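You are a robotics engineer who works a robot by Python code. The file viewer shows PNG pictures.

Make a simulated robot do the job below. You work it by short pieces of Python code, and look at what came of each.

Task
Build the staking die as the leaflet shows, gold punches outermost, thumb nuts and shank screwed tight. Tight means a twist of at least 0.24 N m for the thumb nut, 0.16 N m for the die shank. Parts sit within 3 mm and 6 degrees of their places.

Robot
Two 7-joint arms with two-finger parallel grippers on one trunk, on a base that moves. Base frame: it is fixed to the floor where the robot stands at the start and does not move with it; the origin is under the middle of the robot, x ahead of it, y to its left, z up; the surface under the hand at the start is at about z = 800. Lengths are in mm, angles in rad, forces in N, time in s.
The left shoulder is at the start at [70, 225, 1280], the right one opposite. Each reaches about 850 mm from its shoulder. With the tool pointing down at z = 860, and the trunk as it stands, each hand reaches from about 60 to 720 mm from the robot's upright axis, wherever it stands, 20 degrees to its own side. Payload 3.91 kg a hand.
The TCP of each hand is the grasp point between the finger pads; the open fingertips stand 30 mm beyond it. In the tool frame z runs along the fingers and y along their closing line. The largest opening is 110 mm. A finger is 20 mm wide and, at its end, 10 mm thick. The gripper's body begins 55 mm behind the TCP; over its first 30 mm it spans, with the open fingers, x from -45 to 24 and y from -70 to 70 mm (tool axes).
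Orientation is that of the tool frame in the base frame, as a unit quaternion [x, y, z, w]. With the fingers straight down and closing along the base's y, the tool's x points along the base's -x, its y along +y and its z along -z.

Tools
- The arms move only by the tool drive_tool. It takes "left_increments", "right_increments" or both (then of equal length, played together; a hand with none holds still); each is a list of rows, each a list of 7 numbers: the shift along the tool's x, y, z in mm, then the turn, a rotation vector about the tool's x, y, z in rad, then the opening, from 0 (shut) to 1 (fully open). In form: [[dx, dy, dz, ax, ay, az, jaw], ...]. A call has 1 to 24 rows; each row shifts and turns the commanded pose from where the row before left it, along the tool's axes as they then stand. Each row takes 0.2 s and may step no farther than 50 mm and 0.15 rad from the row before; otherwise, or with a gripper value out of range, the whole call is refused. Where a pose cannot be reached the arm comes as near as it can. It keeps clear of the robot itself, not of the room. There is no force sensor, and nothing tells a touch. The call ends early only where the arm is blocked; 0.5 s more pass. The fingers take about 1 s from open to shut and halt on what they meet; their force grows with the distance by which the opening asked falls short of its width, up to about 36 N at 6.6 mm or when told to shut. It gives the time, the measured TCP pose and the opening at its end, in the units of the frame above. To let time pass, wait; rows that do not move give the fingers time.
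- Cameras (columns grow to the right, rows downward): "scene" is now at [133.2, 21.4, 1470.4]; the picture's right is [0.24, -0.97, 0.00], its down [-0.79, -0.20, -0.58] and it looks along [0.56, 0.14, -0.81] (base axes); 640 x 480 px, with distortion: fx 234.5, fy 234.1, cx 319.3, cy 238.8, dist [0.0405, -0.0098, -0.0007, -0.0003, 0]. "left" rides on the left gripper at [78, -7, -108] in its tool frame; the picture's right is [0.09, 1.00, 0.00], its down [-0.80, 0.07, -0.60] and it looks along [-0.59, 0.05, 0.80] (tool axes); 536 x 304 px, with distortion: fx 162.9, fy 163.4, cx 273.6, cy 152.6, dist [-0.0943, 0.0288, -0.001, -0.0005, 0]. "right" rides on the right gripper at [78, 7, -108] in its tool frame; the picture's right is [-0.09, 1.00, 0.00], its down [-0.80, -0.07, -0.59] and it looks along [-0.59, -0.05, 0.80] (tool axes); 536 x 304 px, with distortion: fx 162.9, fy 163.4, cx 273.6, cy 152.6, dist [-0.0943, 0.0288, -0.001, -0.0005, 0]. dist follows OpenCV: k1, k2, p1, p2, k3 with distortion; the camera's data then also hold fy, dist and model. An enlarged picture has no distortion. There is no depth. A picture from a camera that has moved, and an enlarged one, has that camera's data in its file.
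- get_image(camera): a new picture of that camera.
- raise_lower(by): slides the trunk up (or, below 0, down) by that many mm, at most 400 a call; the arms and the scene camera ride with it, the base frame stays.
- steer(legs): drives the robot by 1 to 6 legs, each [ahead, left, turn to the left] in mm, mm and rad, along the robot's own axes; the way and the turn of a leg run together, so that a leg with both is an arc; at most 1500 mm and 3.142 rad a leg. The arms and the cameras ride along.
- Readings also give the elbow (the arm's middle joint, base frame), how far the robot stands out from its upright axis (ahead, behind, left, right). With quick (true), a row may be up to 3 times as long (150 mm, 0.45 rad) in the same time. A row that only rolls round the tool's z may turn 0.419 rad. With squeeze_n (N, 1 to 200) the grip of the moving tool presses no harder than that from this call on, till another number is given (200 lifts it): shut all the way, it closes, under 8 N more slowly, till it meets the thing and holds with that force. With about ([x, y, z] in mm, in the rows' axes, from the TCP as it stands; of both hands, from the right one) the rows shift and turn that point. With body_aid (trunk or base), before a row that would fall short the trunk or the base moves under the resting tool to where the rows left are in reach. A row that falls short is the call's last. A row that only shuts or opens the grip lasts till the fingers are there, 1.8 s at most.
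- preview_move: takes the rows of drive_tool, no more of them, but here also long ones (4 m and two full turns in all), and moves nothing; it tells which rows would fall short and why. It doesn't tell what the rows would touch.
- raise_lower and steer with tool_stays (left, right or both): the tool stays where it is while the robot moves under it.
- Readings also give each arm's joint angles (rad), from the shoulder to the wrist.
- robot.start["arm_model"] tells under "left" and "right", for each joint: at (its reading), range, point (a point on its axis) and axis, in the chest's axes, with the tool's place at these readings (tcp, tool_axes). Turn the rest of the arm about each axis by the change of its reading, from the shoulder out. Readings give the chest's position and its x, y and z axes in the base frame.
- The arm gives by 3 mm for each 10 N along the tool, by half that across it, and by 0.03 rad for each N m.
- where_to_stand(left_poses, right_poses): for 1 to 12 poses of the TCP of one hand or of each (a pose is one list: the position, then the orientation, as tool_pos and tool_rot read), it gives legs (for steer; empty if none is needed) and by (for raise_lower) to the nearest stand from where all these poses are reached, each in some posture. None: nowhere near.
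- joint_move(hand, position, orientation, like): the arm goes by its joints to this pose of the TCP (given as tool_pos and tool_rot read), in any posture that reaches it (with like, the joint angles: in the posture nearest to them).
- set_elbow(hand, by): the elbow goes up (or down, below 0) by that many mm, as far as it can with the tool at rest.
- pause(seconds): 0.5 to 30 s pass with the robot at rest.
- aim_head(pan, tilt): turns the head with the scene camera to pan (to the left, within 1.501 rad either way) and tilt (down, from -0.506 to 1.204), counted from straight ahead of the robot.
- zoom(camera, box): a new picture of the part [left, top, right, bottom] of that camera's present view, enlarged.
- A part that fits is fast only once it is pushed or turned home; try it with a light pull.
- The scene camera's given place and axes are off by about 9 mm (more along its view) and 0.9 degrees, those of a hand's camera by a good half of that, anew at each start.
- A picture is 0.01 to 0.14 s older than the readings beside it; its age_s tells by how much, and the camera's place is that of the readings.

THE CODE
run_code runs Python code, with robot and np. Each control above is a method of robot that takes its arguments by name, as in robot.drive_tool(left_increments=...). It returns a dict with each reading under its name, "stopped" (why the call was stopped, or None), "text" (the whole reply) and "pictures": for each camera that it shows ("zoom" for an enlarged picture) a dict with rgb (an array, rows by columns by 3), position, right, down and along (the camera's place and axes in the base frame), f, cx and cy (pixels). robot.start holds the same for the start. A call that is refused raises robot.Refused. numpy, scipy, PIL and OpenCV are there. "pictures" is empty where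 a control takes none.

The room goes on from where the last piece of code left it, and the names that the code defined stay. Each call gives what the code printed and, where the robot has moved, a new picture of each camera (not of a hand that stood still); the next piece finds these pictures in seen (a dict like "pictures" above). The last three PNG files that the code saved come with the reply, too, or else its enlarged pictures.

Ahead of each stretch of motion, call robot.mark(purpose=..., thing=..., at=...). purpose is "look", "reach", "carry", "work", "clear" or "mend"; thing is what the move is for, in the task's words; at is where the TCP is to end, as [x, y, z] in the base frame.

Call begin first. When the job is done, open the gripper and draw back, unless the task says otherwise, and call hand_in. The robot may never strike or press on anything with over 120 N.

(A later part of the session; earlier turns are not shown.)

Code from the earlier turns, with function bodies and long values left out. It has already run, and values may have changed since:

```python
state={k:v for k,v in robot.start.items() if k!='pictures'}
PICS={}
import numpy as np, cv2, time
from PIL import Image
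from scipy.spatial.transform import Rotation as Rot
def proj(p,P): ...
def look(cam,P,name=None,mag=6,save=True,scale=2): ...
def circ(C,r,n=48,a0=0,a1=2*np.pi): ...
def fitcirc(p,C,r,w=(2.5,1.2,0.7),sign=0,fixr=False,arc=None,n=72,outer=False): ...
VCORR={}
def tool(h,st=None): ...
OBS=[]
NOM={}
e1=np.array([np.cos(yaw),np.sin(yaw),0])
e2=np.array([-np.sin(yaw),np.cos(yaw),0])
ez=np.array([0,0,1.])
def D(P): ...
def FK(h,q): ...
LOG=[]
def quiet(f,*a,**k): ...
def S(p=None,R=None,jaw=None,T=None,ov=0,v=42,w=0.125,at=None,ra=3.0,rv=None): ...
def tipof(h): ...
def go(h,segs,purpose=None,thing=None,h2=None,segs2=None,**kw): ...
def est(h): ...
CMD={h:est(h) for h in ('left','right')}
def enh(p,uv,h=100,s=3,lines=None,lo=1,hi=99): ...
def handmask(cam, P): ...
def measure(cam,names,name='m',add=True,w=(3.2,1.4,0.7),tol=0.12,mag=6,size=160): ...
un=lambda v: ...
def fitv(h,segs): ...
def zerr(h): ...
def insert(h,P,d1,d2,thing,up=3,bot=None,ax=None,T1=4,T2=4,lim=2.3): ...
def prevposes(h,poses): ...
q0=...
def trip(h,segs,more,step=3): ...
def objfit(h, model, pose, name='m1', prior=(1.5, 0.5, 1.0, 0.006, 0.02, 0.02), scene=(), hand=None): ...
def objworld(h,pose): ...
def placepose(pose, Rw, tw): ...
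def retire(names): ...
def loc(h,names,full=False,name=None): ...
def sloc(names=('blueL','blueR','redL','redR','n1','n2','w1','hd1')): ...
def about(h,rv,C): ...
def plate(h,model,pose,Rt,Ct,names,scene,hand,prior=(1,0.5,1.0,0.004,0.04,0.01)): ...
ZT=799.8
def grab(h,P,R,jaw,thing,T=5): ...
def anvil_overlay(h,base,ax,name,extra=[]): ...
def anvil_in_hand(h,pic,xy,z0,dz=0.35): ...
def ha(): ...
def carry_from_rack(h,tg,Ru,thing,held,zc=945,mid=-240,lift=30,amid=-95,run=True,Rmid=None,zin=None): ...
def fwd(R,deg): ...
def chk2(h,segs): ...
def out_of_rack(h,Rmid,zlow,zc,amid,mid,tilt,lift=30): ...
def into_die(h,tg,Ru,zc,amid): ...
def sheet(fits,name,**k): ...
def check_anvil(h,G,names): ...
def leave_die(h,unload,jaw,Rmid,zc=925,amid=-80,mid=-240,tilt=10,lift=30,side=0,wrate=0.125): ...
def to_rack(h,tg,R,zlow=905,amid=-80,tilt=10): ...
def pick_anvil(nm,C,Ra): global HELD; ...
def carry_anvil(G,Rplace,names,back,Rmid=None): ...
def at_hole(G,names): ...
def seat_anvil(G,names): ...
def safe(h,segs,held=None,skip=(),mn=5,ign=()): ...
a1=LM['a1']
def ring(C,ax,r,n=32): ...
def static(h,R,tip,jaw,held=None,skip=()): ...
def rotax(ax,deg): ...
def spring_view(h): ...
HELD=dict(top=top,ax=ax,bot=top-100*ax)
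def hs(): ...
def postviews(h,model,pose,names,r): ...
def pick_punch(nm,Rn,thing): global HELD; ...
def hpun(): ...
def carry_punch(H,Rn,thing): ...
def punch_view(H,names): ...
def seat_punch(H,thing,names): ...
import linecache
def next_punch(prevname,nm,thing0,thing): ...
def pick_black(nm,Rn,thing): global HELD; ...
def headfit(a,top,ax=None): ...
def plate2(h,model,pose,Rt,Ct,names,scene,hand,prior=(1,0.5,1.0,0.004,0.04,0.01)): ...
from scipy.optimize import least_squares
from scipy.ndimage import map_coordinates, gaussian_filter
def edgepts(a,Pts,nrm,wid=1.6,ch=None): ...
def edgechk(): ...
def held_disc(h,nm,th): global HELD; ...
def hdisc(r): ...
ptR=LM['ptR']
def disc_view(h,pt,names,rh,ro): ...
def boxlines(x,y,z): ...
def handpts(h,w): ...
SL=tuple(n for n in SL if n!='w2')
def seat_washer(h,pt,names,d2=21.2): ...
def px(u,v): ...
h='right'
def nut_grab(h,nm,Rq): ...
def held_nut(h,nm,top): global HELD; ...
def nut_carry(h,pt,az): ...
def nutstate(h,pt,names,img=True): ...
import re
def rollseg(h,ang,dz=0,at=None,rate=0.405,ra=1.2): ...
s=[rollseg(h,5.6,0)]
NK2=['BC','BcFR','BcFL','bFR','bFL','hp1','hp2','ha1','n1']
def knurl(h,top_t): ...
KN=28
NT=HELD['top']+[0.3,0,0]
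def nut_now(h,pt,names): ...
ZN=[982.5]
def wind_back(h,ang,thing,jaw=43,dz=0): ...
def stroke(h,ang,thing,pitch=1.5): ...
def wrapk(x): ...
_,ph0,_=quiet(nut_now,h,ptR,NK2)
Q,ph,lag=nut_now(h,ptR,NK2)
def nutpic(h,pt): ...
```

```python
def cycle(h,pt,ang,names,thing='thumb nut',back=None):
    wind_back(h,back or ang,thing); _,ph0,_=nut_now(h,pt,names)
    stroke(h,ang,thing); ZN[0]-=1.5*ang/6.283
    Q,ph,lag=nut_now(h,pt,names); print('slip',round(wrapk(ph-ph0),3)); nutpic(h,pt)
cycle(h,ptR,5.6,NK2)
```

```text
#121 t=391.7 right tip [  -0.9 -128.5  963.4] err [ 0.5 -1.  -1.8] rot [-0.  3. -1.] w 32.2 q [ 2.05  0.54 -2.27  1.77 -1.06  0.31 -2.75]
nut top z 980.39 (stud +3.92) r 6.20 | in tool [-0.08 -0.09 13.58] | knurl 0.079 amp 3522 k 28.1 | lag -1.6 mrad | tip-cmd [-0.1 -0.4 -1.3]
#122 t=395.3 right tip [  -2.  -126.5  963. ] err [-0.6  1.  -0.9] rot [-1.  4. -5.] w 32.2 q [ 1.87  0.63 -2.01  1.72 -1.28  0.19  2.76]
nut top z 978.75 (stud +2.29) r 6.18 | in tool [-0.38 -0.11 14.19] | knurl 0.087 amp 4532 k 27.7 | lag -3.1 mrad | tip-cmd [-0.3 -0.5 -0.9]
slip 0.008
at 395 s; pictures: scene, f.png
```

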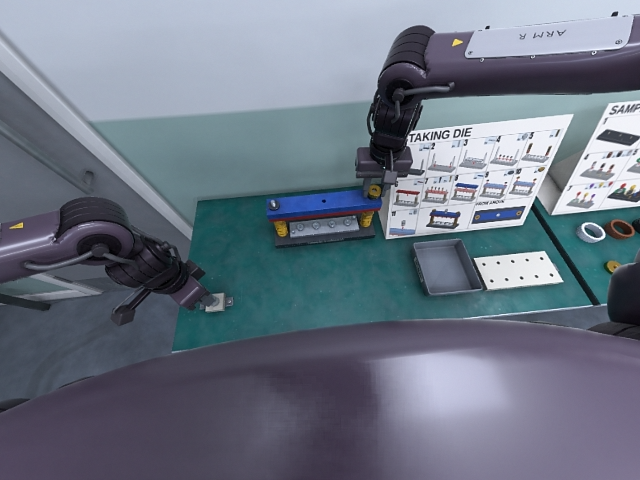

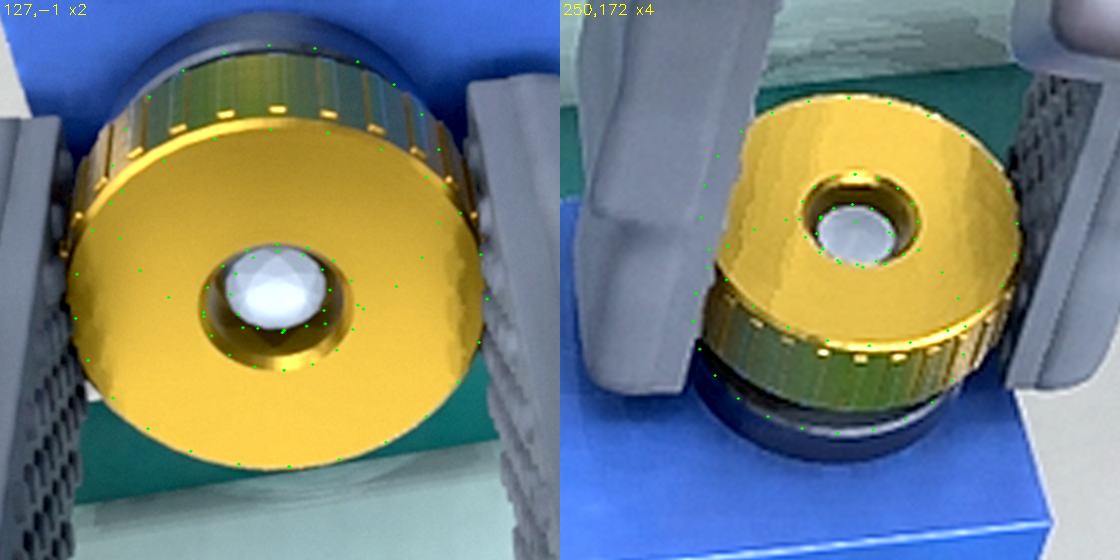

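```python
cycle(h,ptR,5.6,NK2)
```

```text
#123 t=400.7 right tip [  -2.8 -127.8  964.1] err [-1.4 -0.2  0.2] rot [-4.  4.  1.] w 32.9 q [ 2.06  0.53 -2.29  1.76 -1.06  0.32 -2.75]
nut top z 979.08 (stud +2.61) r 6.19 | in tool [-0.59 -0.1  15.23] | knurl 0.090 amp 3693 k 28.0 | lag 0.9 mrad | tip-cmd [-0.4 -0.   0.4]
#124 t=404.3 right tip [  -2.3 -128.3  961.8] err [-0.8 -0.7 -0.8] rot [-3.  2. -5.] w 32.9 q [ 1.83  0.64 -1.96  1.72 -1.32  0.17  2.75]
nut top z 977.56 (stud +1.09) r 6.18 | in tool [-0.87 -0.16 15.6 ] | knurl 0.103 amp 4398 k 27.9 | lag -2.4 mrad | tip-cmd [-0.7 -0.4  0.6]
slip 0.012
at 404 s; pictures: scene, f.png
```

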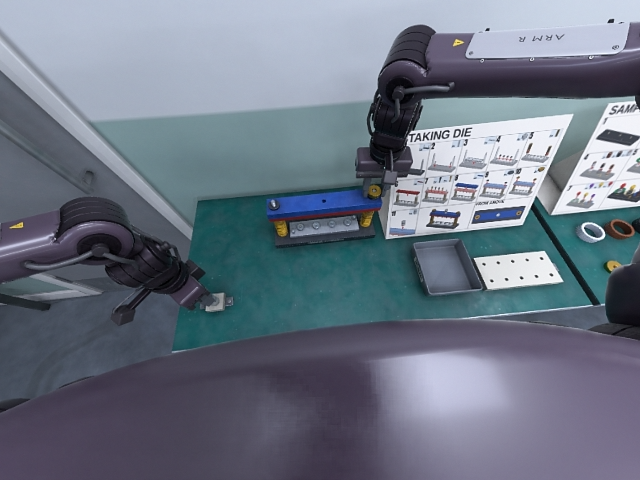

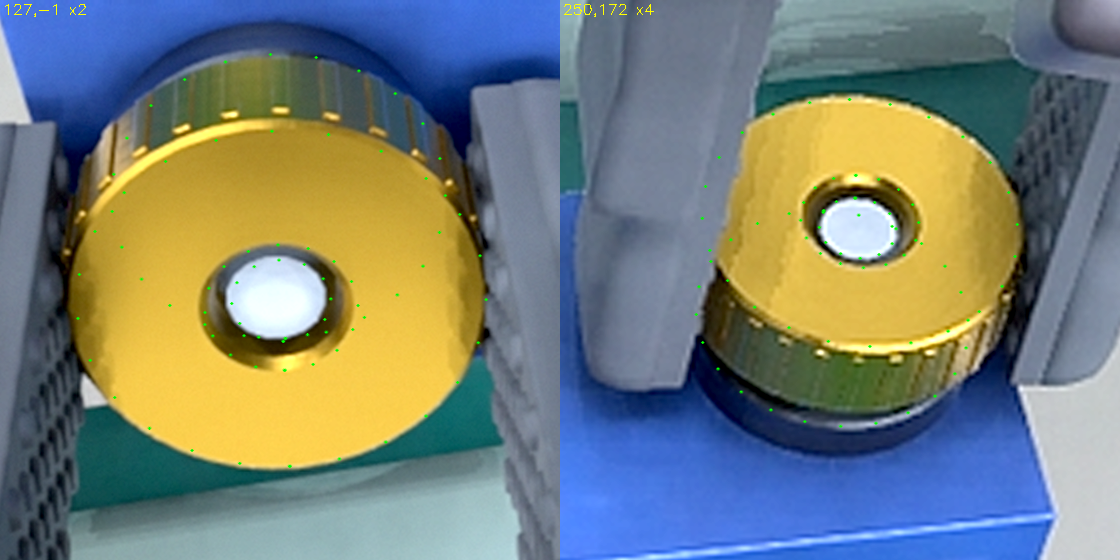

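```python
NK3=['BC','BcFR','BcFL','BcBL','BcBR','bFR','bFL','bBR','hp1','hp2','ha1','n1']
wind_back(h,5.6,'thumb nut',dz=-1.0); _,ph0,_=nut_now(h,ptR,NK2)
stroke(h,1.6,'thumb nut'); ZN[0]-=0.3
Q,ph,lag=nut_now(h,ptR,NK3); print('slip',round(wrapk(ph-ph0),3)); nutpic(h,ptR)
```

```text
#125 t=409.5 right tip [  -2.7 -128.2  963.2] err [-1.2 -0.7 -0.4] rot [-2.  5. -3.] w 33.0 q [ 2.06  0.53 -2.29  1.76 -1.05  0.33 -2.75]
nut top z 977.76 (stud +1.29) r 6.17 | in tool [-0.33 -0.17 16.11] | knurl 0.101 amp 3468 k 27.9 | lag -4.2 mrad | tip-cmd [-0.2 -0.1  0.3]
#126 t=411.1 right tip [  -2.5 -128.3  962.8] err [-0.9 -0.7 -0.4] rot [-3.  6. -2.] w 33.0 q [ 1.9   0.61 -2.06  1.72 -1.24  0.22 -1.23]
nut top z 979.44 (stud +2.98) r 6.17 | in tool [ 0.75 -0.01 14.4 ] | knurl 0.095 amp 1751 k 28.4 | lag -5.5 mrad | tip-cmd [-0.8 -0.3  0.7]
slip -0.006
at 411 s; pictures: scene, right, f.png
```

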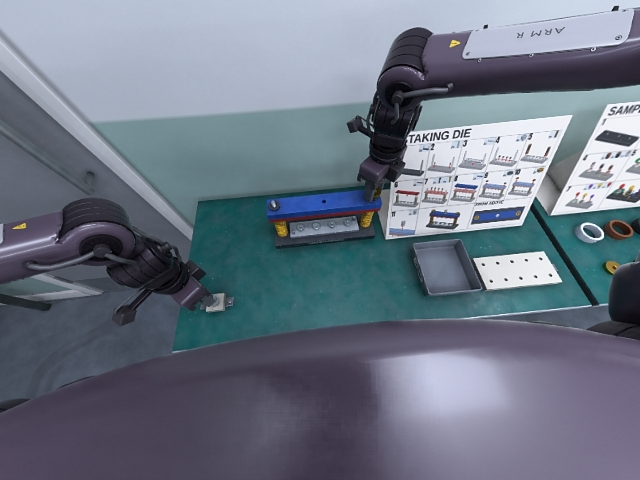

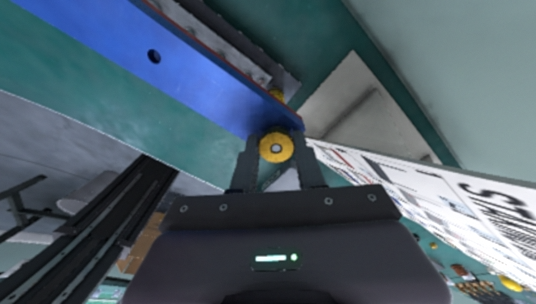

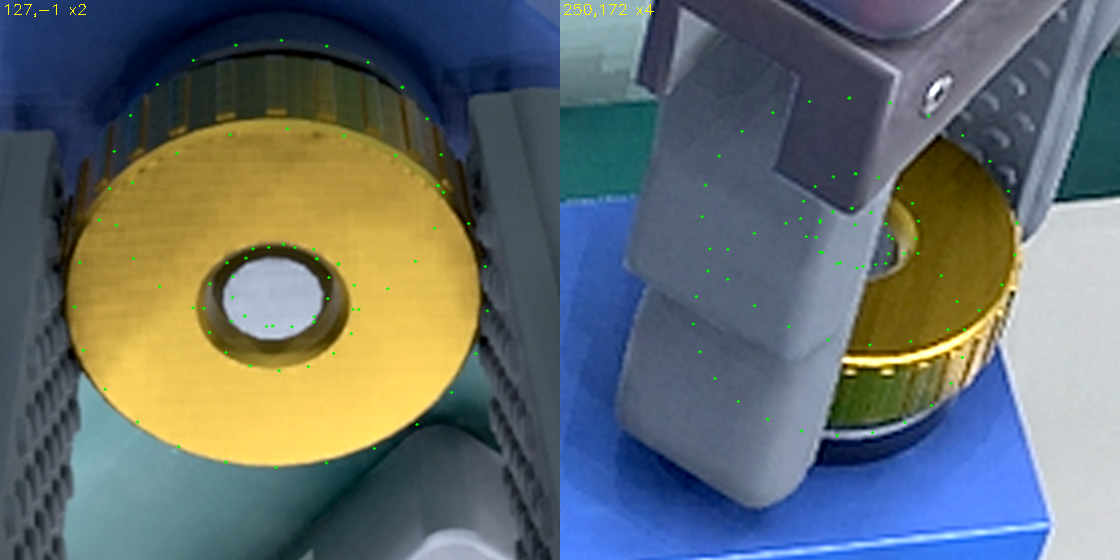

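```python
ZN[0]=977.3
def nut_chk(h,pt,names,nt):
    R,p=quiet(loc,h,names); Rc=CMD[h][0]; Rr,pr=tool(h)
    ph,amp,k=knurl(h,nt)
    lag=-(Rot.from_matrix(R@Rc.T).as_rotvec()@R[:,2]); lag2=-(Rot.from_matrix(Rr@Rc.T).as_rotvec()@R[:,2])
    print('knurl %.3f amp %.0f k %.1f | lag %.1f (reading %.1f) mrad | tip-cmd'%(ph,amp,k,lag*1000,lag2*1000),(D(p+R[:,2]*30)-D(tipof(h))).round(1),'tip z %.2f'%(p+R[:,2]*30)[2])
    return ph,lag
NT=np.array([-0.33,-0.15,16.1]); ph0,_=nut_chk(h,ptR,NK3,NT)
stroke(h,1.6,'thumb nut')
ph,lag=nut_chk(h,ptR,NK3,NT); print('slip',round(wrapk(ph-ph0),3)); nutpic(h,ptR)
```

```text
knurl 0.095 amp 1854 k 28.2 | lag -5.7 (reading -1.6) mrad | tip-cmd [-0.8 -0.3  0.7] tip z 963.87
#127 t=412.7 right tip [  -0.9 -128.4  962.4] err [ 0.4 -0.8 -0.4] rot [-2. -3.  3.] w 32.4 q [ 1.85  0.63 -1.99  1.72 -1.29  0.18  0.35]
knurl -0.083 amp 350 k 25.8 | lag 0.9 (reading 2.8) mrad | tip-cmd [-1.1 -1.4 -0.2] tip z 962.62
slip 0.046
at 413 s; pictures: scene, right, f.png
```

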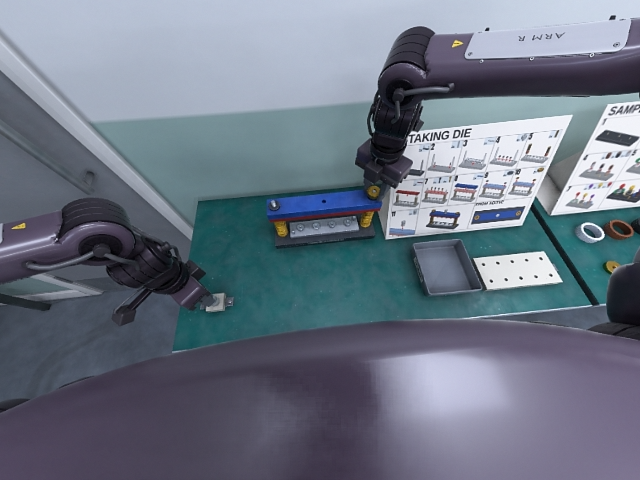

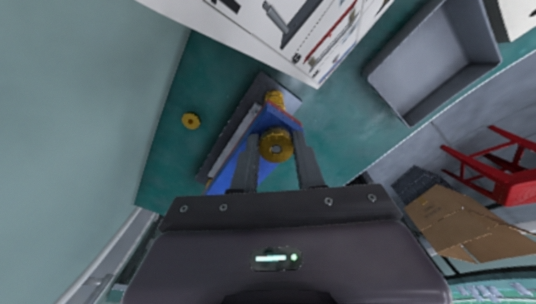

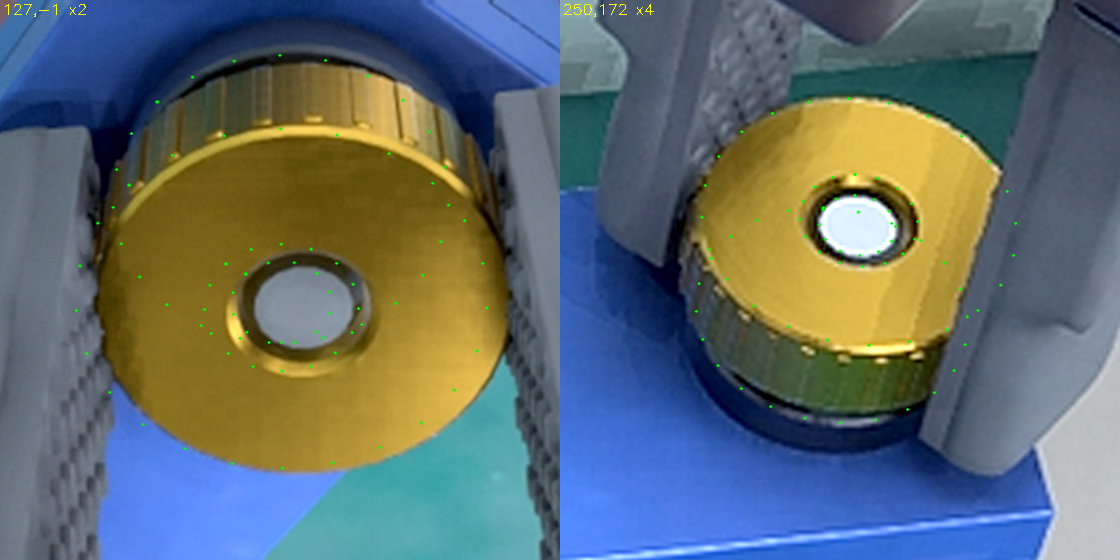

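```python
OBS[:]=[o for o in OBS if not(o['p']['view'][0]=='right' and o['p']['view'][1] in (126,127))]
for v in list(VCORR):
    if v[0]=='right' and v[1] in (126,127): VCORR.pop(v)
def strip(h,zt,name=None):
    R,p=est(h); top=R@np.array([0,0,zt])+p; a=look(h,top,'ra',save=False)
    f=fitcirc(a,top,6.15,w=(1.6,0.9,0.5),outer=True); nt=R.T@(f['C']-p)
    im=np.array(a['rgb'] if isinstance(a,dict) else PICS[a]['rgb']).astype(float)
    th=np.linspace(-0.8,0.8,400); dz=np.linspace(-1.5,10,60)
    G=np.array([[proj(a,R@(nt+[17.2*np.cos(t),17.2*np.sin(t),z])+p) for t in th[::21].tolist()+[th[-1]]] for z in (dz[0],dz[len(dz)//2],dz[-1])])
    from scipy.interpolate import RectBivariateSpline as RB
    tt=th[::21].tolist()+[th[-1]]; 
    if abs(tt[-1]-tt[-2])<1e-9: tt=tt[:-1]; G=G[:,:-1]
    zz=(dz[0],dz[len(dz)//2],dz[-1]); U=RB(zz,tt,G[...,0],kx=2)(dz,th); V=RB(zz,tt,G[...,1],kx=2)(dz,th)
    st=np.stack([map_coordinates(im[...,c],[V,U],order=1) for c in range(3)],-1)
    return nt,st
STR=[]
nt,st=strip(h,16.1); STR.append(st); print(nt)
def showstr():
    ims=[]
    for s_ in STR[-6:]:
        x=np.clip((s_-s_.min())/(np.percentile(s_,99.5)-s_.min()),0,1)*255; x=cv2.resize(x.astype(np.uint8),None,fx=3,fy=2); x[:, 598:601]=(255,0,0); x[:2]=255; ims.append(x)
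    Image.fromarray(np.vstack(ims)).save('k.png')
showstr()
```

```text
[-1.37 -0.08 16.09]
at 413 s; pictures: k.png
```

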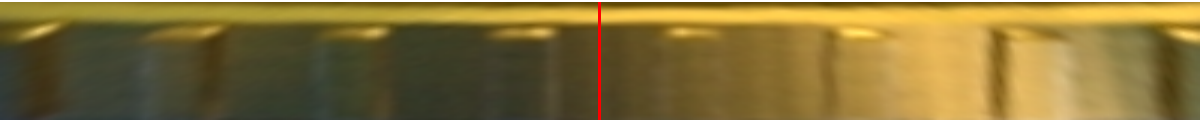

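```python
def scenestrip(pt,z):
    C=np.r_[pt[:2],z]; b=look('scene',C-[0,0,4],'sa',save=False); return enh(b,proj(b,C-[0,0,6]),60,4)
im0=scenestrip(ptR,977.3)
stroke(h,0.785,'thumb nut',pitch=0)
Rr,pr=tool(h); print('lag',-(Rot.from_matrix(Rr@CMD[h][0].T).as_rotvec()@Rr[:,2])*1000)
nt,st=strip(h,16.1); STR.append(st); print(nt); showstr()
Image.fromarray(np.hstack([im0,scenestrip(ptR,977.3)])).save('f.png')
```

```text
#128 t=413.9 right tip [  -2.1 -129.5  963.5] err [-0.6 -1.8  0.7] rot [-8.  3.  3.] w 32.4 q [ 1.89  0.62 -2.04  1.73 -1.26  0.21  1.15]
lag 2.768503804233848
[-0.84 -0.08 16.09]
at 414 s; pictures: scene, right, k.png, f.png
```

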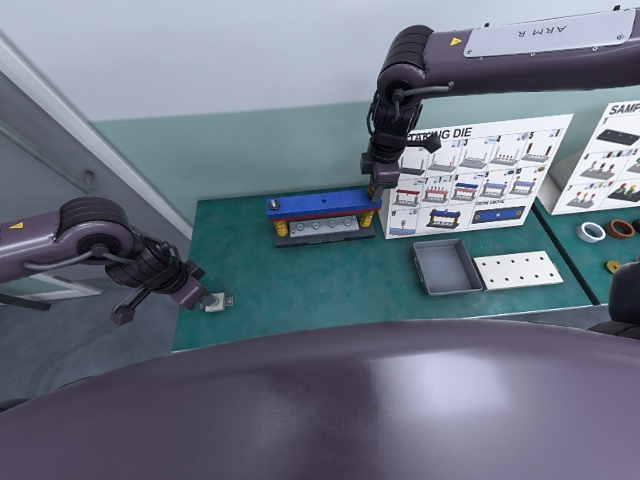

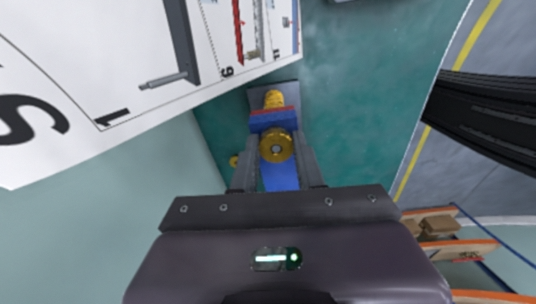

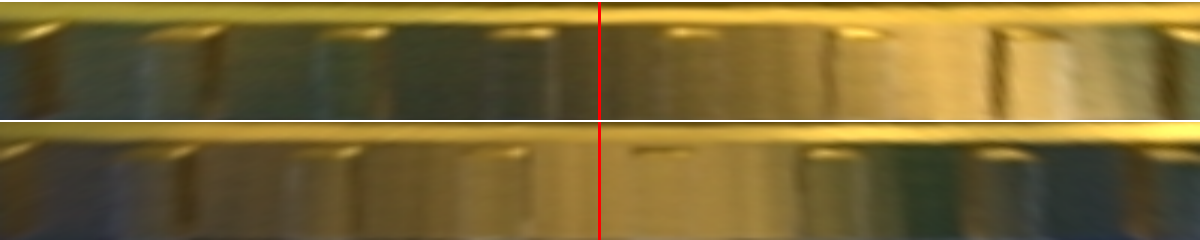

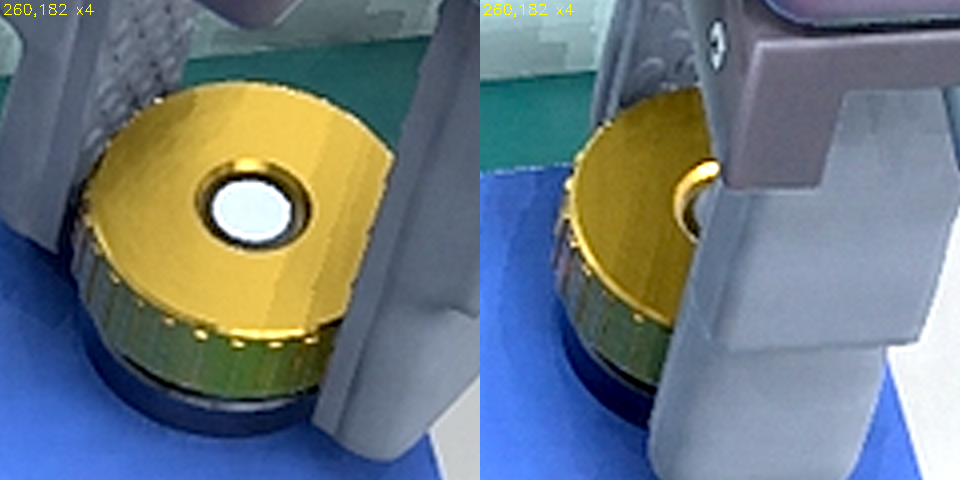

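```python
sloc(('hd2','c2','c3','ha1','c4','bFR','bFL','hd1','ha3'))
F=measure('scene',['BC','BcFR','BcBL','BcFL'],None,add=False)
a0=look(h,np.r_[ptR[:2],960],'ra',save=False); i0=enh(a0,proj(a0,np.r_[ptR[:2],965]),140,2)
q0=np.array(state['right_joint angles'])
stroke(h,0.1,'thumb nut',pitch=0)
Rr,pr=tool(h); print('lag',-(Rot.from_matrix(Rr@CMD[h][0].T).as_rotvec()@Rr[:,2])*1000,np.array(state['right_joint angles'])-q0)
nt,st=strip(h,16.1); STR.append(st); print(nt)
a1=look(h,np.r_[ptR[:2],960],'ra',save=False); Image.fromarray(np.hstack([i0,enh(a1,proj(a1,np.r_[ptR[:2],965]),140,2)])).save('f.png'); showstr()
```

```text
Traceback (most recent call last):
  File "code163", line 1, in <module>
    sloc(('hd2','c2','c3','ha1','c4','bFR','bFL','hd1','ha3'))
    ~~~~^^^^^^^^^^^^^^^^^^^^^^^^^^^^^^^^^^^^^^^^^^^^^^^^^^^^^^
  File "code60", line 14, in sloc
    quiet(measure,'scene',[n for n in names if n in LM],None); pnp('scene')
    ~~~~~^^^^^^^^^^^^^^^^^^^^^^^^^^^^^^^^^^^^^^^^^^^^^^^^^^^^
  File "code21", line 4, in quiet
    with contextlib.redirect_stdout(io.StringIO()): return f(*a,**k)
                                                           ~^^^^^^^^
TypeError: strip() missing 1 required positional argument: 'zt'
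at 414 s; pictures: 1682_zoom.png
```

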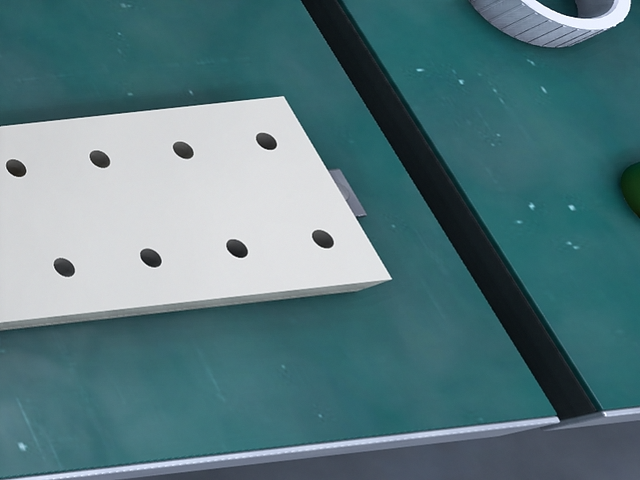

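```python
kstrip=strip
for k in sorted([k for k in linecache.cache if k.startswith('code')],key=lambda s:int(s[4:])):
    t=''.join(linecache.cache[k][2])
    if 'def strip(' in t and 'kstrip' not in t and 'STR=[]' not in t:
        i=t.rfind('def strip('); m=re.search(r'\n(?=\S)',t[i+5:]); src=t[i:i+5+m.start()]; print(k,src)
exec(src,globals())
sloc(('hd2','c2','c3','ha1','c4','bFR','bFL','hd1','ha3'))
F=measure('scene',['BC','BcFR','BcBL','BcFL'],'m1',add=False)
```

```text
code12 def strip(p): return {k:x for k,x in p.items() if k!='rgb' and not k.startswith('_f')}
pnp scene [ 0.03  0.08 -0.09] [-0.19  0.01 -0.03] cost 1.2 9
s BC      [ -1.22   0.18 955.59] d [-0.17 -0.11] r 5.43 med 0.06 
s BcFR    [ -25.47 -147.44  955.8 ] d [0.73 0.33] r 6.00 med 0.16 
s BcBL    [ 23.48 147.52 955.85] d [-0.25 -0.35] r 6.00 med 0.33 BAD
s BcFL    [-26.36 147.83 955.8 ] d [-0.11  0.03] r 6.00 med 0.31 BAD
at 414 s; pictures: m1.png
```

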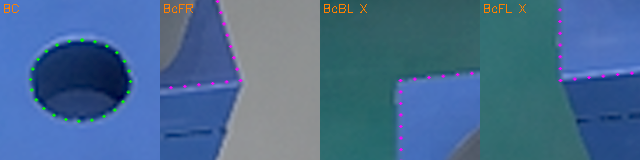

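```python
a0=look(h,np.r_[ptR[:2],960],'ra',save=False); i0=enh(a0,proj(a0,np.r_[ptR[:2],965]),140,2)
q0=np.array(state['right_joint angles'])
stroke(h,0.1,'thumb nut',pitch=0)
Rr,pr=tool(h); print('lag',-(Rot.from_matrix(Rr@CMD[h][0].T).as_rotvec()@Rr[:,2])*1000,np.array(state['right_joint angles'])-q0)
nt,st=kstrip(h,16.1); STR.append(st); print(nt)
a1=look(h,np.r_[ptR[:2],960],'ra',save=False); Image.fromarray(np.hstack([i0,enh(a1,proj(a1,np.r_[ptR[:2],965]),140,2)])).save('f.png'); showstr()
```

```text
#129 t=414.5 right tip [  -2.1 -129.3  963.5] err [-0.7 -1.8  0.7] rot [ 1.  2. 12.] w 32.4 q [ 1.88  0.63 -2.03  1.73 -1.26  0.2   1.23]
lag 12.229277591769826 [-0.01  0.01  0.01  0.   -0.01 -0.01  0.08]
[-0.83 -0.06 16.1 ]
at 414 s; pictures: scene, right, f.png, k.png
```

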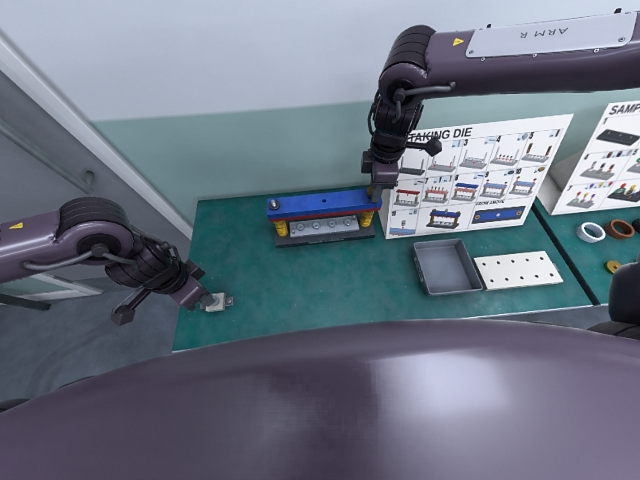

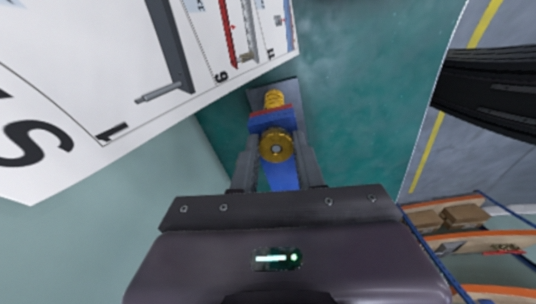

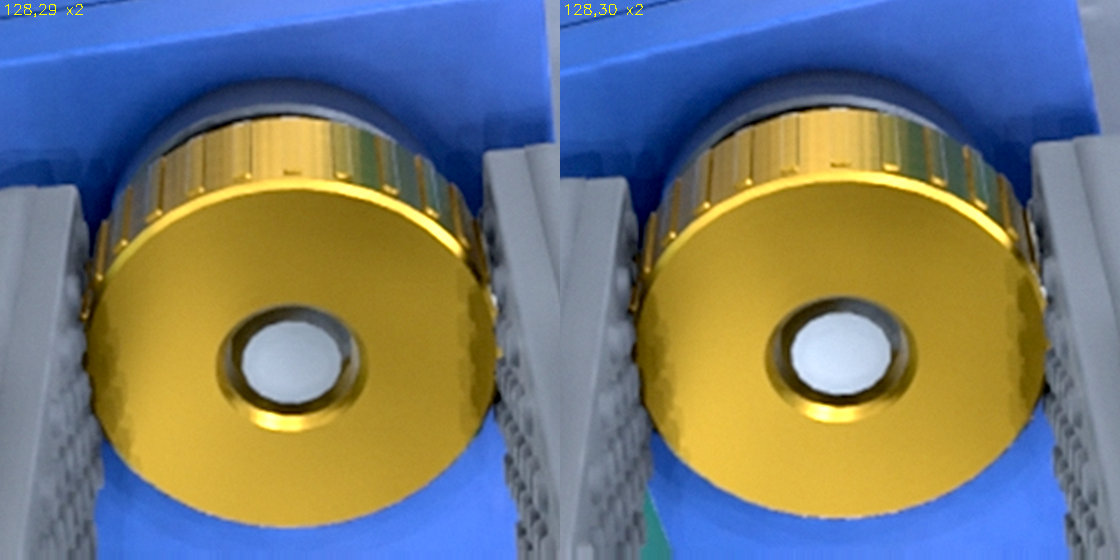

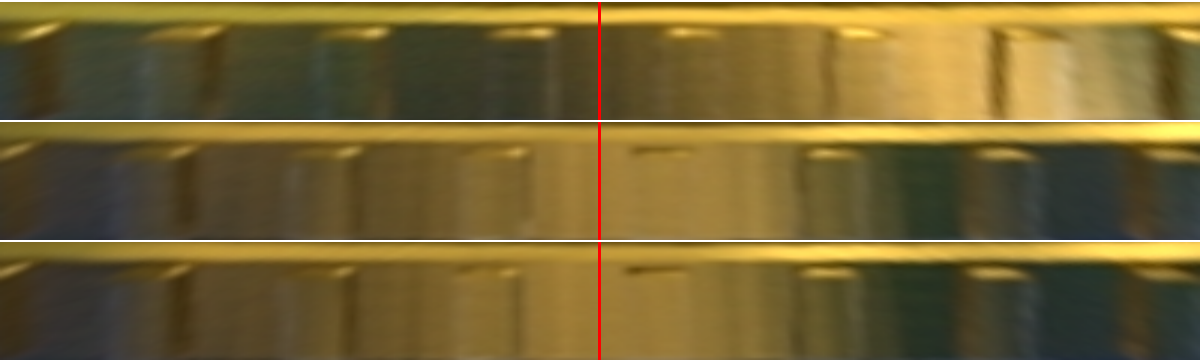

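```python
def lagr(h):
    Rr,pr=tool(h); return round(float(-(Rot.from_matrix(Rr@CMD[h][0].T).as_rotvec()@Rr[:,2])*1000),1)
q0=np.array(state['right_joint angles'])
stroke(h,0.3,'thumb nut',pitch=0)
print('lag',lagr(h),(np.array(state['right_joint angles'])-q0).round(3).tolist(),state['right_gripper_width'])
nt,st=kstrip(h,16.1); STR.append(st); print(nt); showstr()
```

```text
#130 t=415.2 right tip [  -2.1 -128.5  963.2] err [-0.7 -0.8  0.4] rot [-6.  2.  8.] w 32.5 q [ 1.9   0.61 -2.06  1.73 -1.24  0.22  1.55]
lag 8.3 [0.019, -0.014, -0.029, 0.002, 0.021, 0.014, 0.316] 32.5
[-0.15 -0.09 16.1 ]
at 415 s; pictures: scene, right, k.png
```

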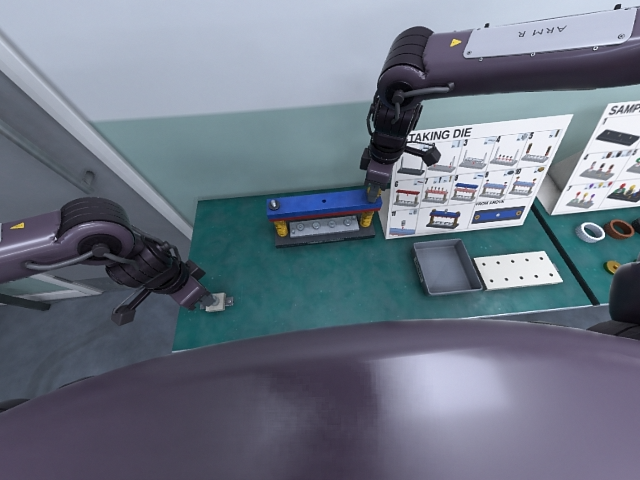

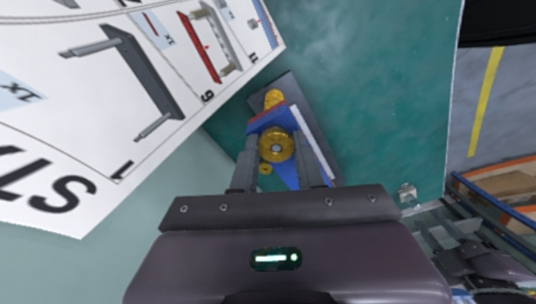

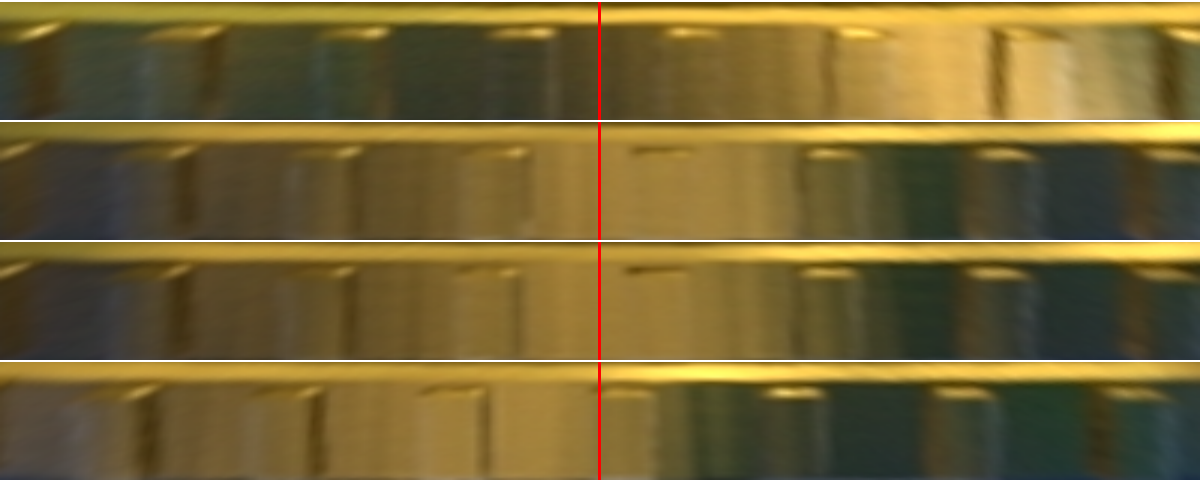

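```python
stroke(h,1.0,'thumb nut',pitch=0); print('lag',lagr(h),state['right_gripper_width'])
nt,st=kstrip(h,16.1); STR.append(st); print(nt)
stroke(h,0.1,'thumb nut',pitch=0); print('lag',lagr(h),state['right_gripper_width'])
nt,st=kstrip(h,16.1); STR.append(st); print(nt); 
R,p=loc(h,NK2); ZN[0]=977.2; nutpic(h,ptR); showstr()
```

```text
#131 t=416.5 right tip [  -1.7 -127.2  964.4] err [-0.4  0.2  1.6] rot [ 2. -0.  7.] w 32.9 q [ 1.85  0.63 -2.    1.72 -1.27  0.18  2.53]
lag 7.1 32.9
[ 0.97 -0.05 16.1 ]
#132 t=417.1 right tip [  -2.  -127.4  964.4] err [-0.6  0.2  1.6] rot [-1.  2.  5.] w 32.9 q [ 1.84  0.63 -1.99  1.72 -1.29  0.17  2.63]
lag 4.7 32.9
[ 0.69 -0.05 16.1 ]
pnp right [-0.35 -1.38  0.54] [-0.21 -0.28  2.26] cost 9.5 4
loc ['BC', 'BcFR', 'bFR', 'bFL'] bad ['n1'] tip [  -1.   -127.78  963.31] vs cmd [ 0.34 -0.27  0.52] rot [-1.4  2.8  7.7]
at 417 s; pictures: scene, right, f.png, k.png
```

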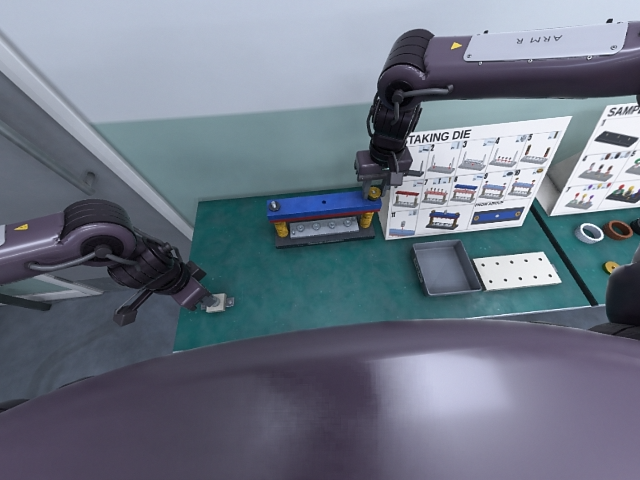

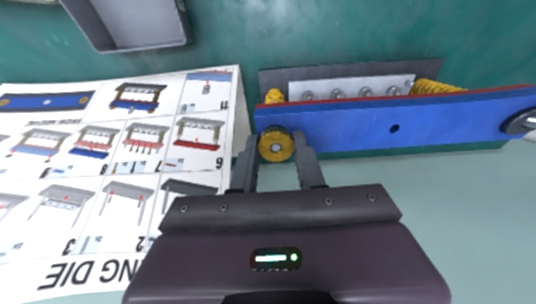

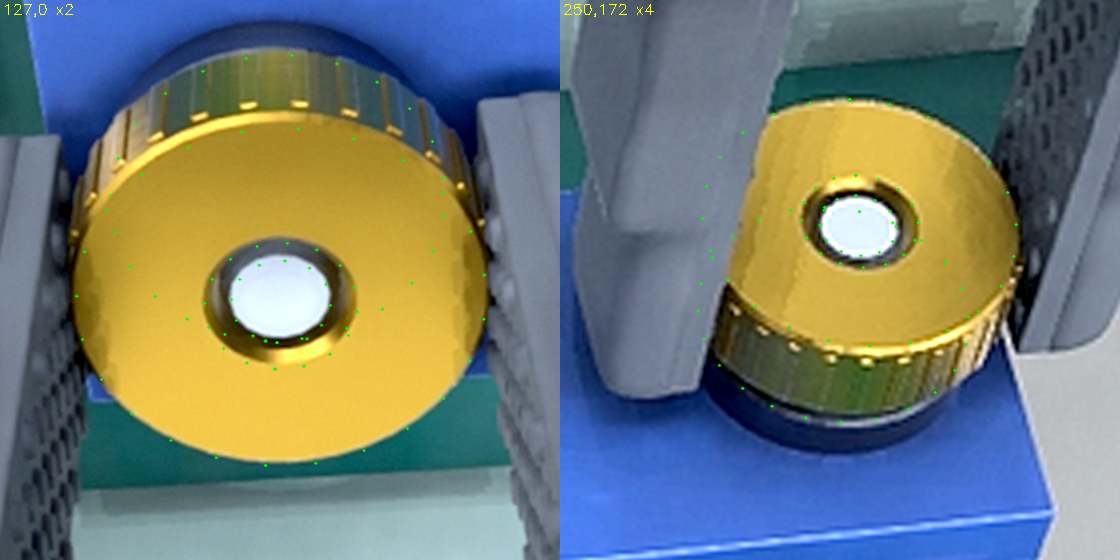

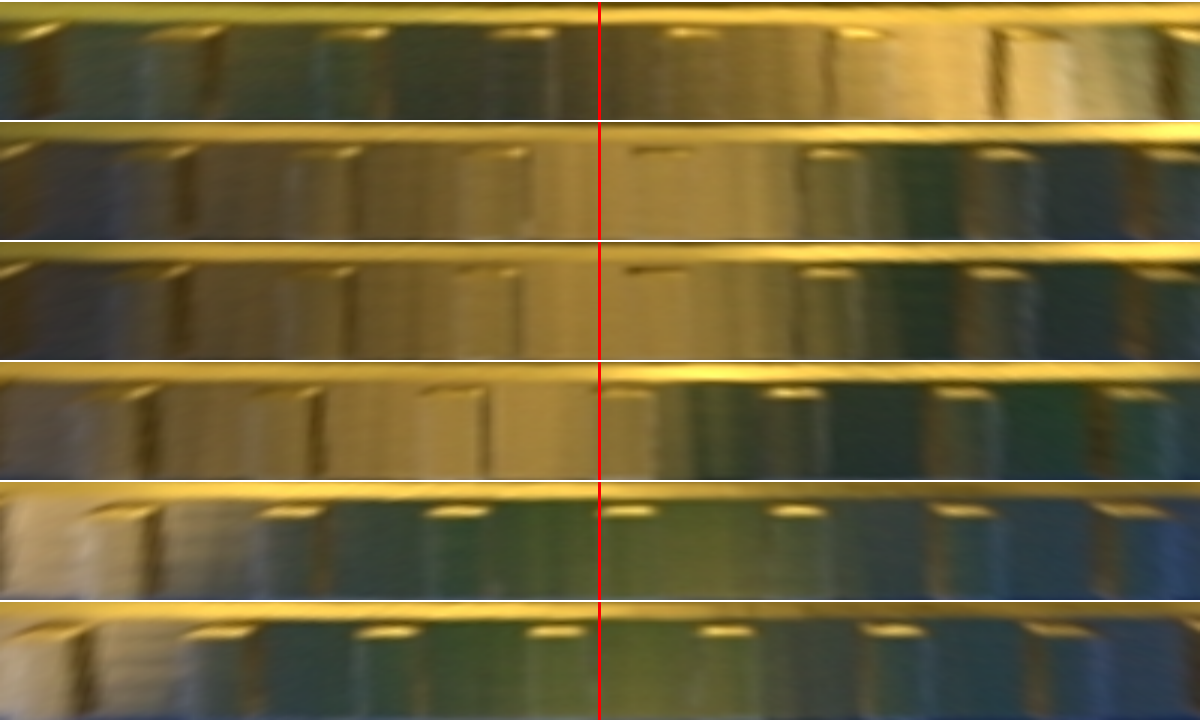

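```python
NK4=['BC','BcFR','BcFL','bFR','bFL','GcFL','GcFR']
R0_,p0_=loc(h,NK4); g0=robot.get_image(camera=h)['pictures'][h]['rgb']; q0=np.array(state['right_joint angles']); l0=lagr(h)
go(h,[S(jaw=46,T=1)],'clear','thumb nut')
R1_,p1_=loc(h,NK4); g1=robot.get_image(camera=h)['pictures'][h]['rgb']
print('spring-back about tool z (mrad)',Rot.from_matrix(R0_.T@R1_).as_rotvec()*1000,'shift',(R0_.T@(p1_-p0_)).round(2),'reading lag',l0,lagr(h),(np.array(state['right_joint angles'])-q0).round(3).tolist())
nutpic(h,ptR)
```

```text
pnp right [-0.31 -1.46  0.38] [ 0.11 -1.17  3.48] cost 23.7 6
loc ['BC', 'BcFR', 'bFR', 'GcFL', 'GcFR', 'bFL'] bad [] tip [  -0.83 -127.75  963.22] vs cmd [ 0.51 -0.24  0.43] rot [-1.1  1.9  9. ]
#133 t=418.3 right tip [  -0.6 -127.2  964.1] err [0.8 0.3 1.3] rot [-1.  2.  5.] w 46.0 q [ 1.84  0.63 -1.98  1.71 -1.29  0.17  2.63]
pnp right [-1.67 -1.52  0.2 ] [ 0.79 -1.34  1.15] cost 27.8 6
loc ['BC', 'BcFR', 'bFR', 'bFL', 'GcFL', 'GcFR'] bad [] tip [  -0.42 -126.79  963.72] vs cmd [0.92 0.72 0.93] rot [-2.3  3.4  3.1]
spring-back about tool z (mrad) [0.97 1.67 5.85] shift [-0.47  0.98 -0.5 ] reading lag 4.7 4.7 [0.0, -0.002, 0.002, -0.003, 0.0, 0.002, 0.0]
at 418 s; pictures: scene, right, f.png
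```

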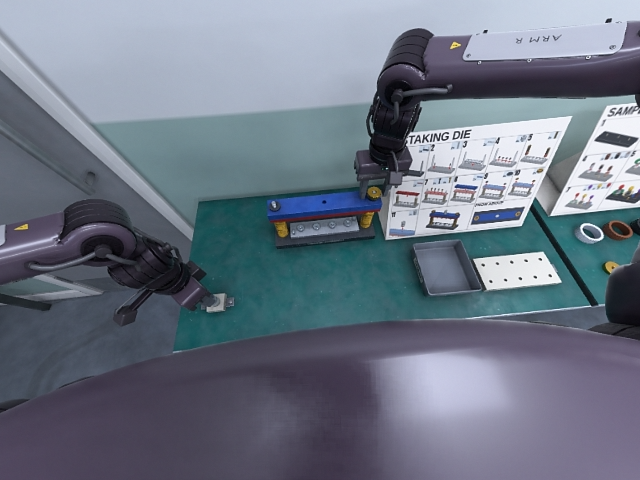

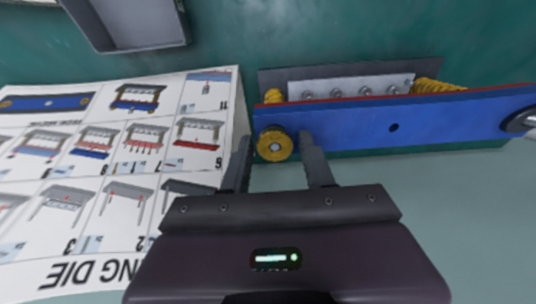

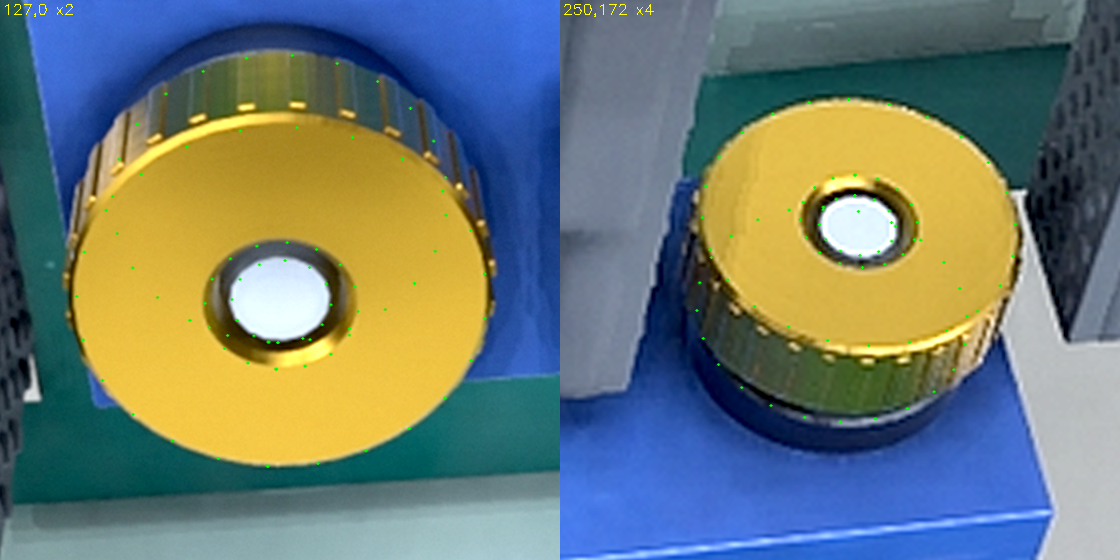

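```python
Kh=np.array([[162.9,0,273.6],[0,163.4,152.6],[0,0,1]]); Dh=np.array([-0.0943,0.0288,-0.001,-0.0005,0])
def camaxes(h):
    Rn_,tn_=NOM[h]; return Rn_,tn_
def depth_scene(o,d):
    # nearest of a few known surfaces along world rays
    oD=D(o); dD=d@np.stack([e1,e2,ez],1); T=np.full(len(d),np.inf)
    def upd_(t,m): 
        m=m&(t>20)&(t<T); T[m]=t[m]
    with np.errstate(all='ignore'):
        t=(955.8-oD[2])/dD[:,2]; P=oD+dD*t[:,None]; upd_(t,(abs(P[:,0]+1)<25)&(abs(P[:,1])<148))
        t=(821.6-oD[2])/dD[:,2]; P=oD+dD*t[:,None]; upd_(t,(abs(P[:,0]+1)<45)&(abs(P[:,1])<152))
        t=(ZT-oD[2])/dD[:,2]; P=oD+dD*t[:,None]; upd_(t,(P[:,0]>-302)&(P[:,0]<166)&(P[:,1]<395))
        n=np.array([-260,0,153.]); t=((np.array([-59,0,800])-oD)@n)/(dD@n); P=oD+dD*t[:,None]; upd_(t,(P[:,1]<-186)&(P[:,1]>-609)&(P[:,2]<1061)&(P[:,2]>800))
        t=(172-oD[0])/dD[:,0]; upd_(t,t>0); t=(0-oD[2])/dD[:,2]; upd_(t,t>0)
    T[~np.isfinite(T)]=2500; return T
def handmotion(h,g0,g1,R,p):
    Rc=R@NOM[h][0]; o=p+R@NOM[h][1]
    a=cv2.cvtColor(g0,cv2.COLOR_RGB2GRAY); b=cv2.cvtColor(g1,cv2.COLOR_RGB2GRAY)
    m=np.full(a.shape,255,np.uint8); cv2.fillPoly(m,[np.array([(235,110),(320,110),(345,160),(405,165),(475,304),(85,304),(140,160),(205,160)])],0)
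    p0=cv2.goodFeaturesToTrack(a,300,0.01,5,mask=m); p1,st,er=cv2.calcOpticalFlowPyrLK(a,b,p0,None,winSize=(13,13),maxLevel=3,criteria=(3,60,0.001)); k=st.ravel()==1
    u0=cv2.undistortPoints(p0[k],Kh,Dh).reshape(-1,2); u1=cv2.undistortPoints(p1[k],Kh,Dh).reshape(-1,2)
    d=np.c_[u0,np.ones(len(u0))]@Rc.T; X=o+d*depth_scene(o,d)[:,None]; Xt=(X-p)@R
    def res(x):
        Q=(Xt-x[3:])@Rot.from_rotvec(x[:3]).as_matrix(); Qc=(Q-NOM[h][1])@NOM[h][0]; return ((Qc[:,:2]/Qc[:,2:]-u1)*163).ravel()
    r=least_squares(res,np.zeros(6),loss='cauchy',f_scale=0.08,x_scale=[1e-3]*3+[1]*3)
    print('hand turned (tool axes, mrad)',(r.x[:3]*1000).round(1),'shift',r.x[3:].round(2),'n',len(u0),'med px %.3f'%np.median(abs(r.fun))); return r.x
print(NOM['right'][0].round(2),NOM['right'][1].round(1))
handmotion(h,g0,g1,R0_,p0_)
for pid,st_ in LOG[-9:]: print(pid,st_['right_tool_rot'],st_['right_joint angles'],st_['right_gripper_width'])
```

```text
[[-0.09 -0.8  -0.59]
 [ 1.   -0.07 -0.05]
 [-0.   -0.59  0.8 ]] [  78.2    6.6 -108.3]
hand turned (tool axes, mrad) [0.3 2.2 6.2] shift [-0.48  0.95 -0.58] n 298 med px 0.078
125 [0.319, 0.948, -0.002, -0.001] [2.059, 0.527, -2.29, 1.761, -1.052, 0.328, -2.745] 33.0
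126 [0.902, 0.432, -0.003, 0.001] [1.895, 0.611, -2.058, 1.724, -1.243, 0.216, -1.229] 33.0
127 [0.939, -0.344, 0.003, 0.001] [1.852, 0.634, -1.993, 1.719, -1.288, 0.178, 0.347] 32.4
128 [0.736, -0.677, 0.003, 0.004] [1.894, 0.616, -2.044, 1.726, -1.258, 0.211, 1.147] 32.4
129 [-0.705, 0.71, 0.0, 0.0] [1.883, 0.627, -2.03, 1.726, -1.264, 0.202, 1.232] 32.4
130 [-0.589, 0.808, -0.003, -0.002] [1.902, 0.613, -2.059, 1.728, -1.243, 0.216, 1.548] 32.5
131 [-0.129, 0.992, 0.0, 0.001] [1.852, 0.634, -2.004, 1.721, -1.274, 0.178, 2.532] 32.9
132 [-0.078, 0.997, -0.001, 0.0] [1.84, 0.634, -1.986, 1.717, -1.292, 0.173, 2.63] 32.9
133 [-0.078, 0.997, -0.001, 0.0] [1.84, 0.632, -1.984, 1.714, -1.292, 0.175, 2.63] 46.0
at 418 s; pictures: none, as the robot has not moved
```

```python
qa=np.array(LOG[-2][1]['right_joint angles']); qb=np.array(LOG[-1][1]['right_joint angles'])
A=FK(h,qa); B=FK(h,qb); print(type(A),len(A))
Ra_,pa_=A[0],A[1]; Rb2,pb2=B[0],B[1]
try: print((Rot.from_matrix(Ra_.T@Rb2).as_rotvec()*1000).round(1),(Ra_.T@(pb2-pa_)).round(2))
except Exception as e: print(e)
for pid,st_ in LOG[-18:]:
    Rc_=np.array(st_['chest axes']).T; Rf=Rc_@FK(h,np.array(st_['right_joint angles']))[0]; Rr=Rot.from_quat(st_['right_tool_rot']).as_matrix()
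    pf=Rc_@FK(h,np.array(st_['right_joint angles']))[1]+st_['chest position']
    print(pid,(Rot.from_matrix(Rf.T@Rr).as_rotvec()*1000).round(1),(np.array(st_['right_tool_pos'])-pf).round(1),st_['chest position'][2])
sloc(('hd2','c2','c3','ha1','c4','bFR','bFL','hd1','ha3'))
F=measure('scene',['BC','BcFR','BcBR','BcBL','BcFL'],'m1',add=False)
F=measure(h,['BC','BcFR','BcFL','bFR','GcFR','GcFL'],'m2',add=False)
```

```text
<class 'tuple'> 4
[-2.  -0.4  0.5] [-0.82  0.97 -0.73]
116 [ 2.   0.8 -0.6] [ 2.1  3.4 -1.9] 1270.8
117 [ 4.   0.6 -2.4] [ 3.8  3.4 -3.4] 1272.4
118 [ 3.   2.9 -2.2] [ 2.8  2.8 -2. ] 1269.1
119 [ 2.   2.2 -0.1] [ 3.6  1.8 -1. ] 1270.2
120 [2.5 1.  1.3] [ 3.5  3.5 -2. ] 1270.7
121 [ 5.1  1.5 -0.9] [ 5.   2.  -2.9] 1271.3
122 [2.1 5.2 0.7] [ 2.5  2.7 -1.4] 1269.1
123 [ 5.   1.4 -0.2] [ 2.7  3.3 -2.1] 1271.3
124 [ 1.5  5.5 -2.2] [ 3.5  3.  -3.7] 1269.8
125 [0.9 1.6 0.7] [ 2.9  1.5 -2. ] 1271.0
126 [ 2.  -3.4  0.6] [ 3.9  1.5 -1.4] 1271.3
127 [-3.9 -0.6  0.5] [ 2.9  3.  -3.8] 1272.0
128 [-4.6  4.5  2.9] [ 2.7  1.9 -1.4] 1268.6
129 [-5.1 -0.3  0.5] [ 2.3  2.5 -1.2] 1268.6
130 [-2.4  5.3  0.4] [ 2.4  2.  -2.1] 1269.8
131 [ 0.2  4.8 -1.9] [ 2.1  2.5 -0.5] 1274.1
132 [-1.   2.4 -0.4] [ 2.6  2.4 -0.5] 1273.9
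133 [ 0.5  3.  -0.7] [ 3.5  1.1 -1.7] 1273.9
pnp scene [-0.12 -0.04  0.23] [ 0.23 -0.07  0.09] cost 2.2 11
s BC      [ -1.08   0.29 955.59] d [-0.03  0.  ] r 5.43 med 0.06 
s BcFR    [ -25.43 -147.47  955.8 ] d [0.78 0.31] r 6.00 med 0.17 
s BcBR    [  20.04 -152.41  955.42] d [-4.03 -4.69] r 6.00 med 0.43 BAD
s BcBL    [ 23.68 147.65 955.85] d [-0.05 -0.22] r 6.00 med 0.10 
s BcFL    [-26.15 148.04 955.8 ] d [0.1  0.24] r 6.00 med 0.14 
r BC      [ -1.21   0.22 955.59] d [-0.16 -0.07] r 5.46 med 0.05 
r BcFR    [ -25.52 -147.77  955.8 ] d [0.68 0.  ] r 6.00 med 0.03 
r bFR     [ -46.44 -151.47  821.55] d [0.03 0.1 ] r 6.00 med 0.03 
r GcFR    [ -27.25 -103.47  831.64] d [-1.   -0.58] r 6.00 med 0.04 
r GcFL    [-27.3  104.63 831.68] d [0.14 0.09] r 6.00 med 0.13
at 418 s; pictures: m1.png, m2.png
```

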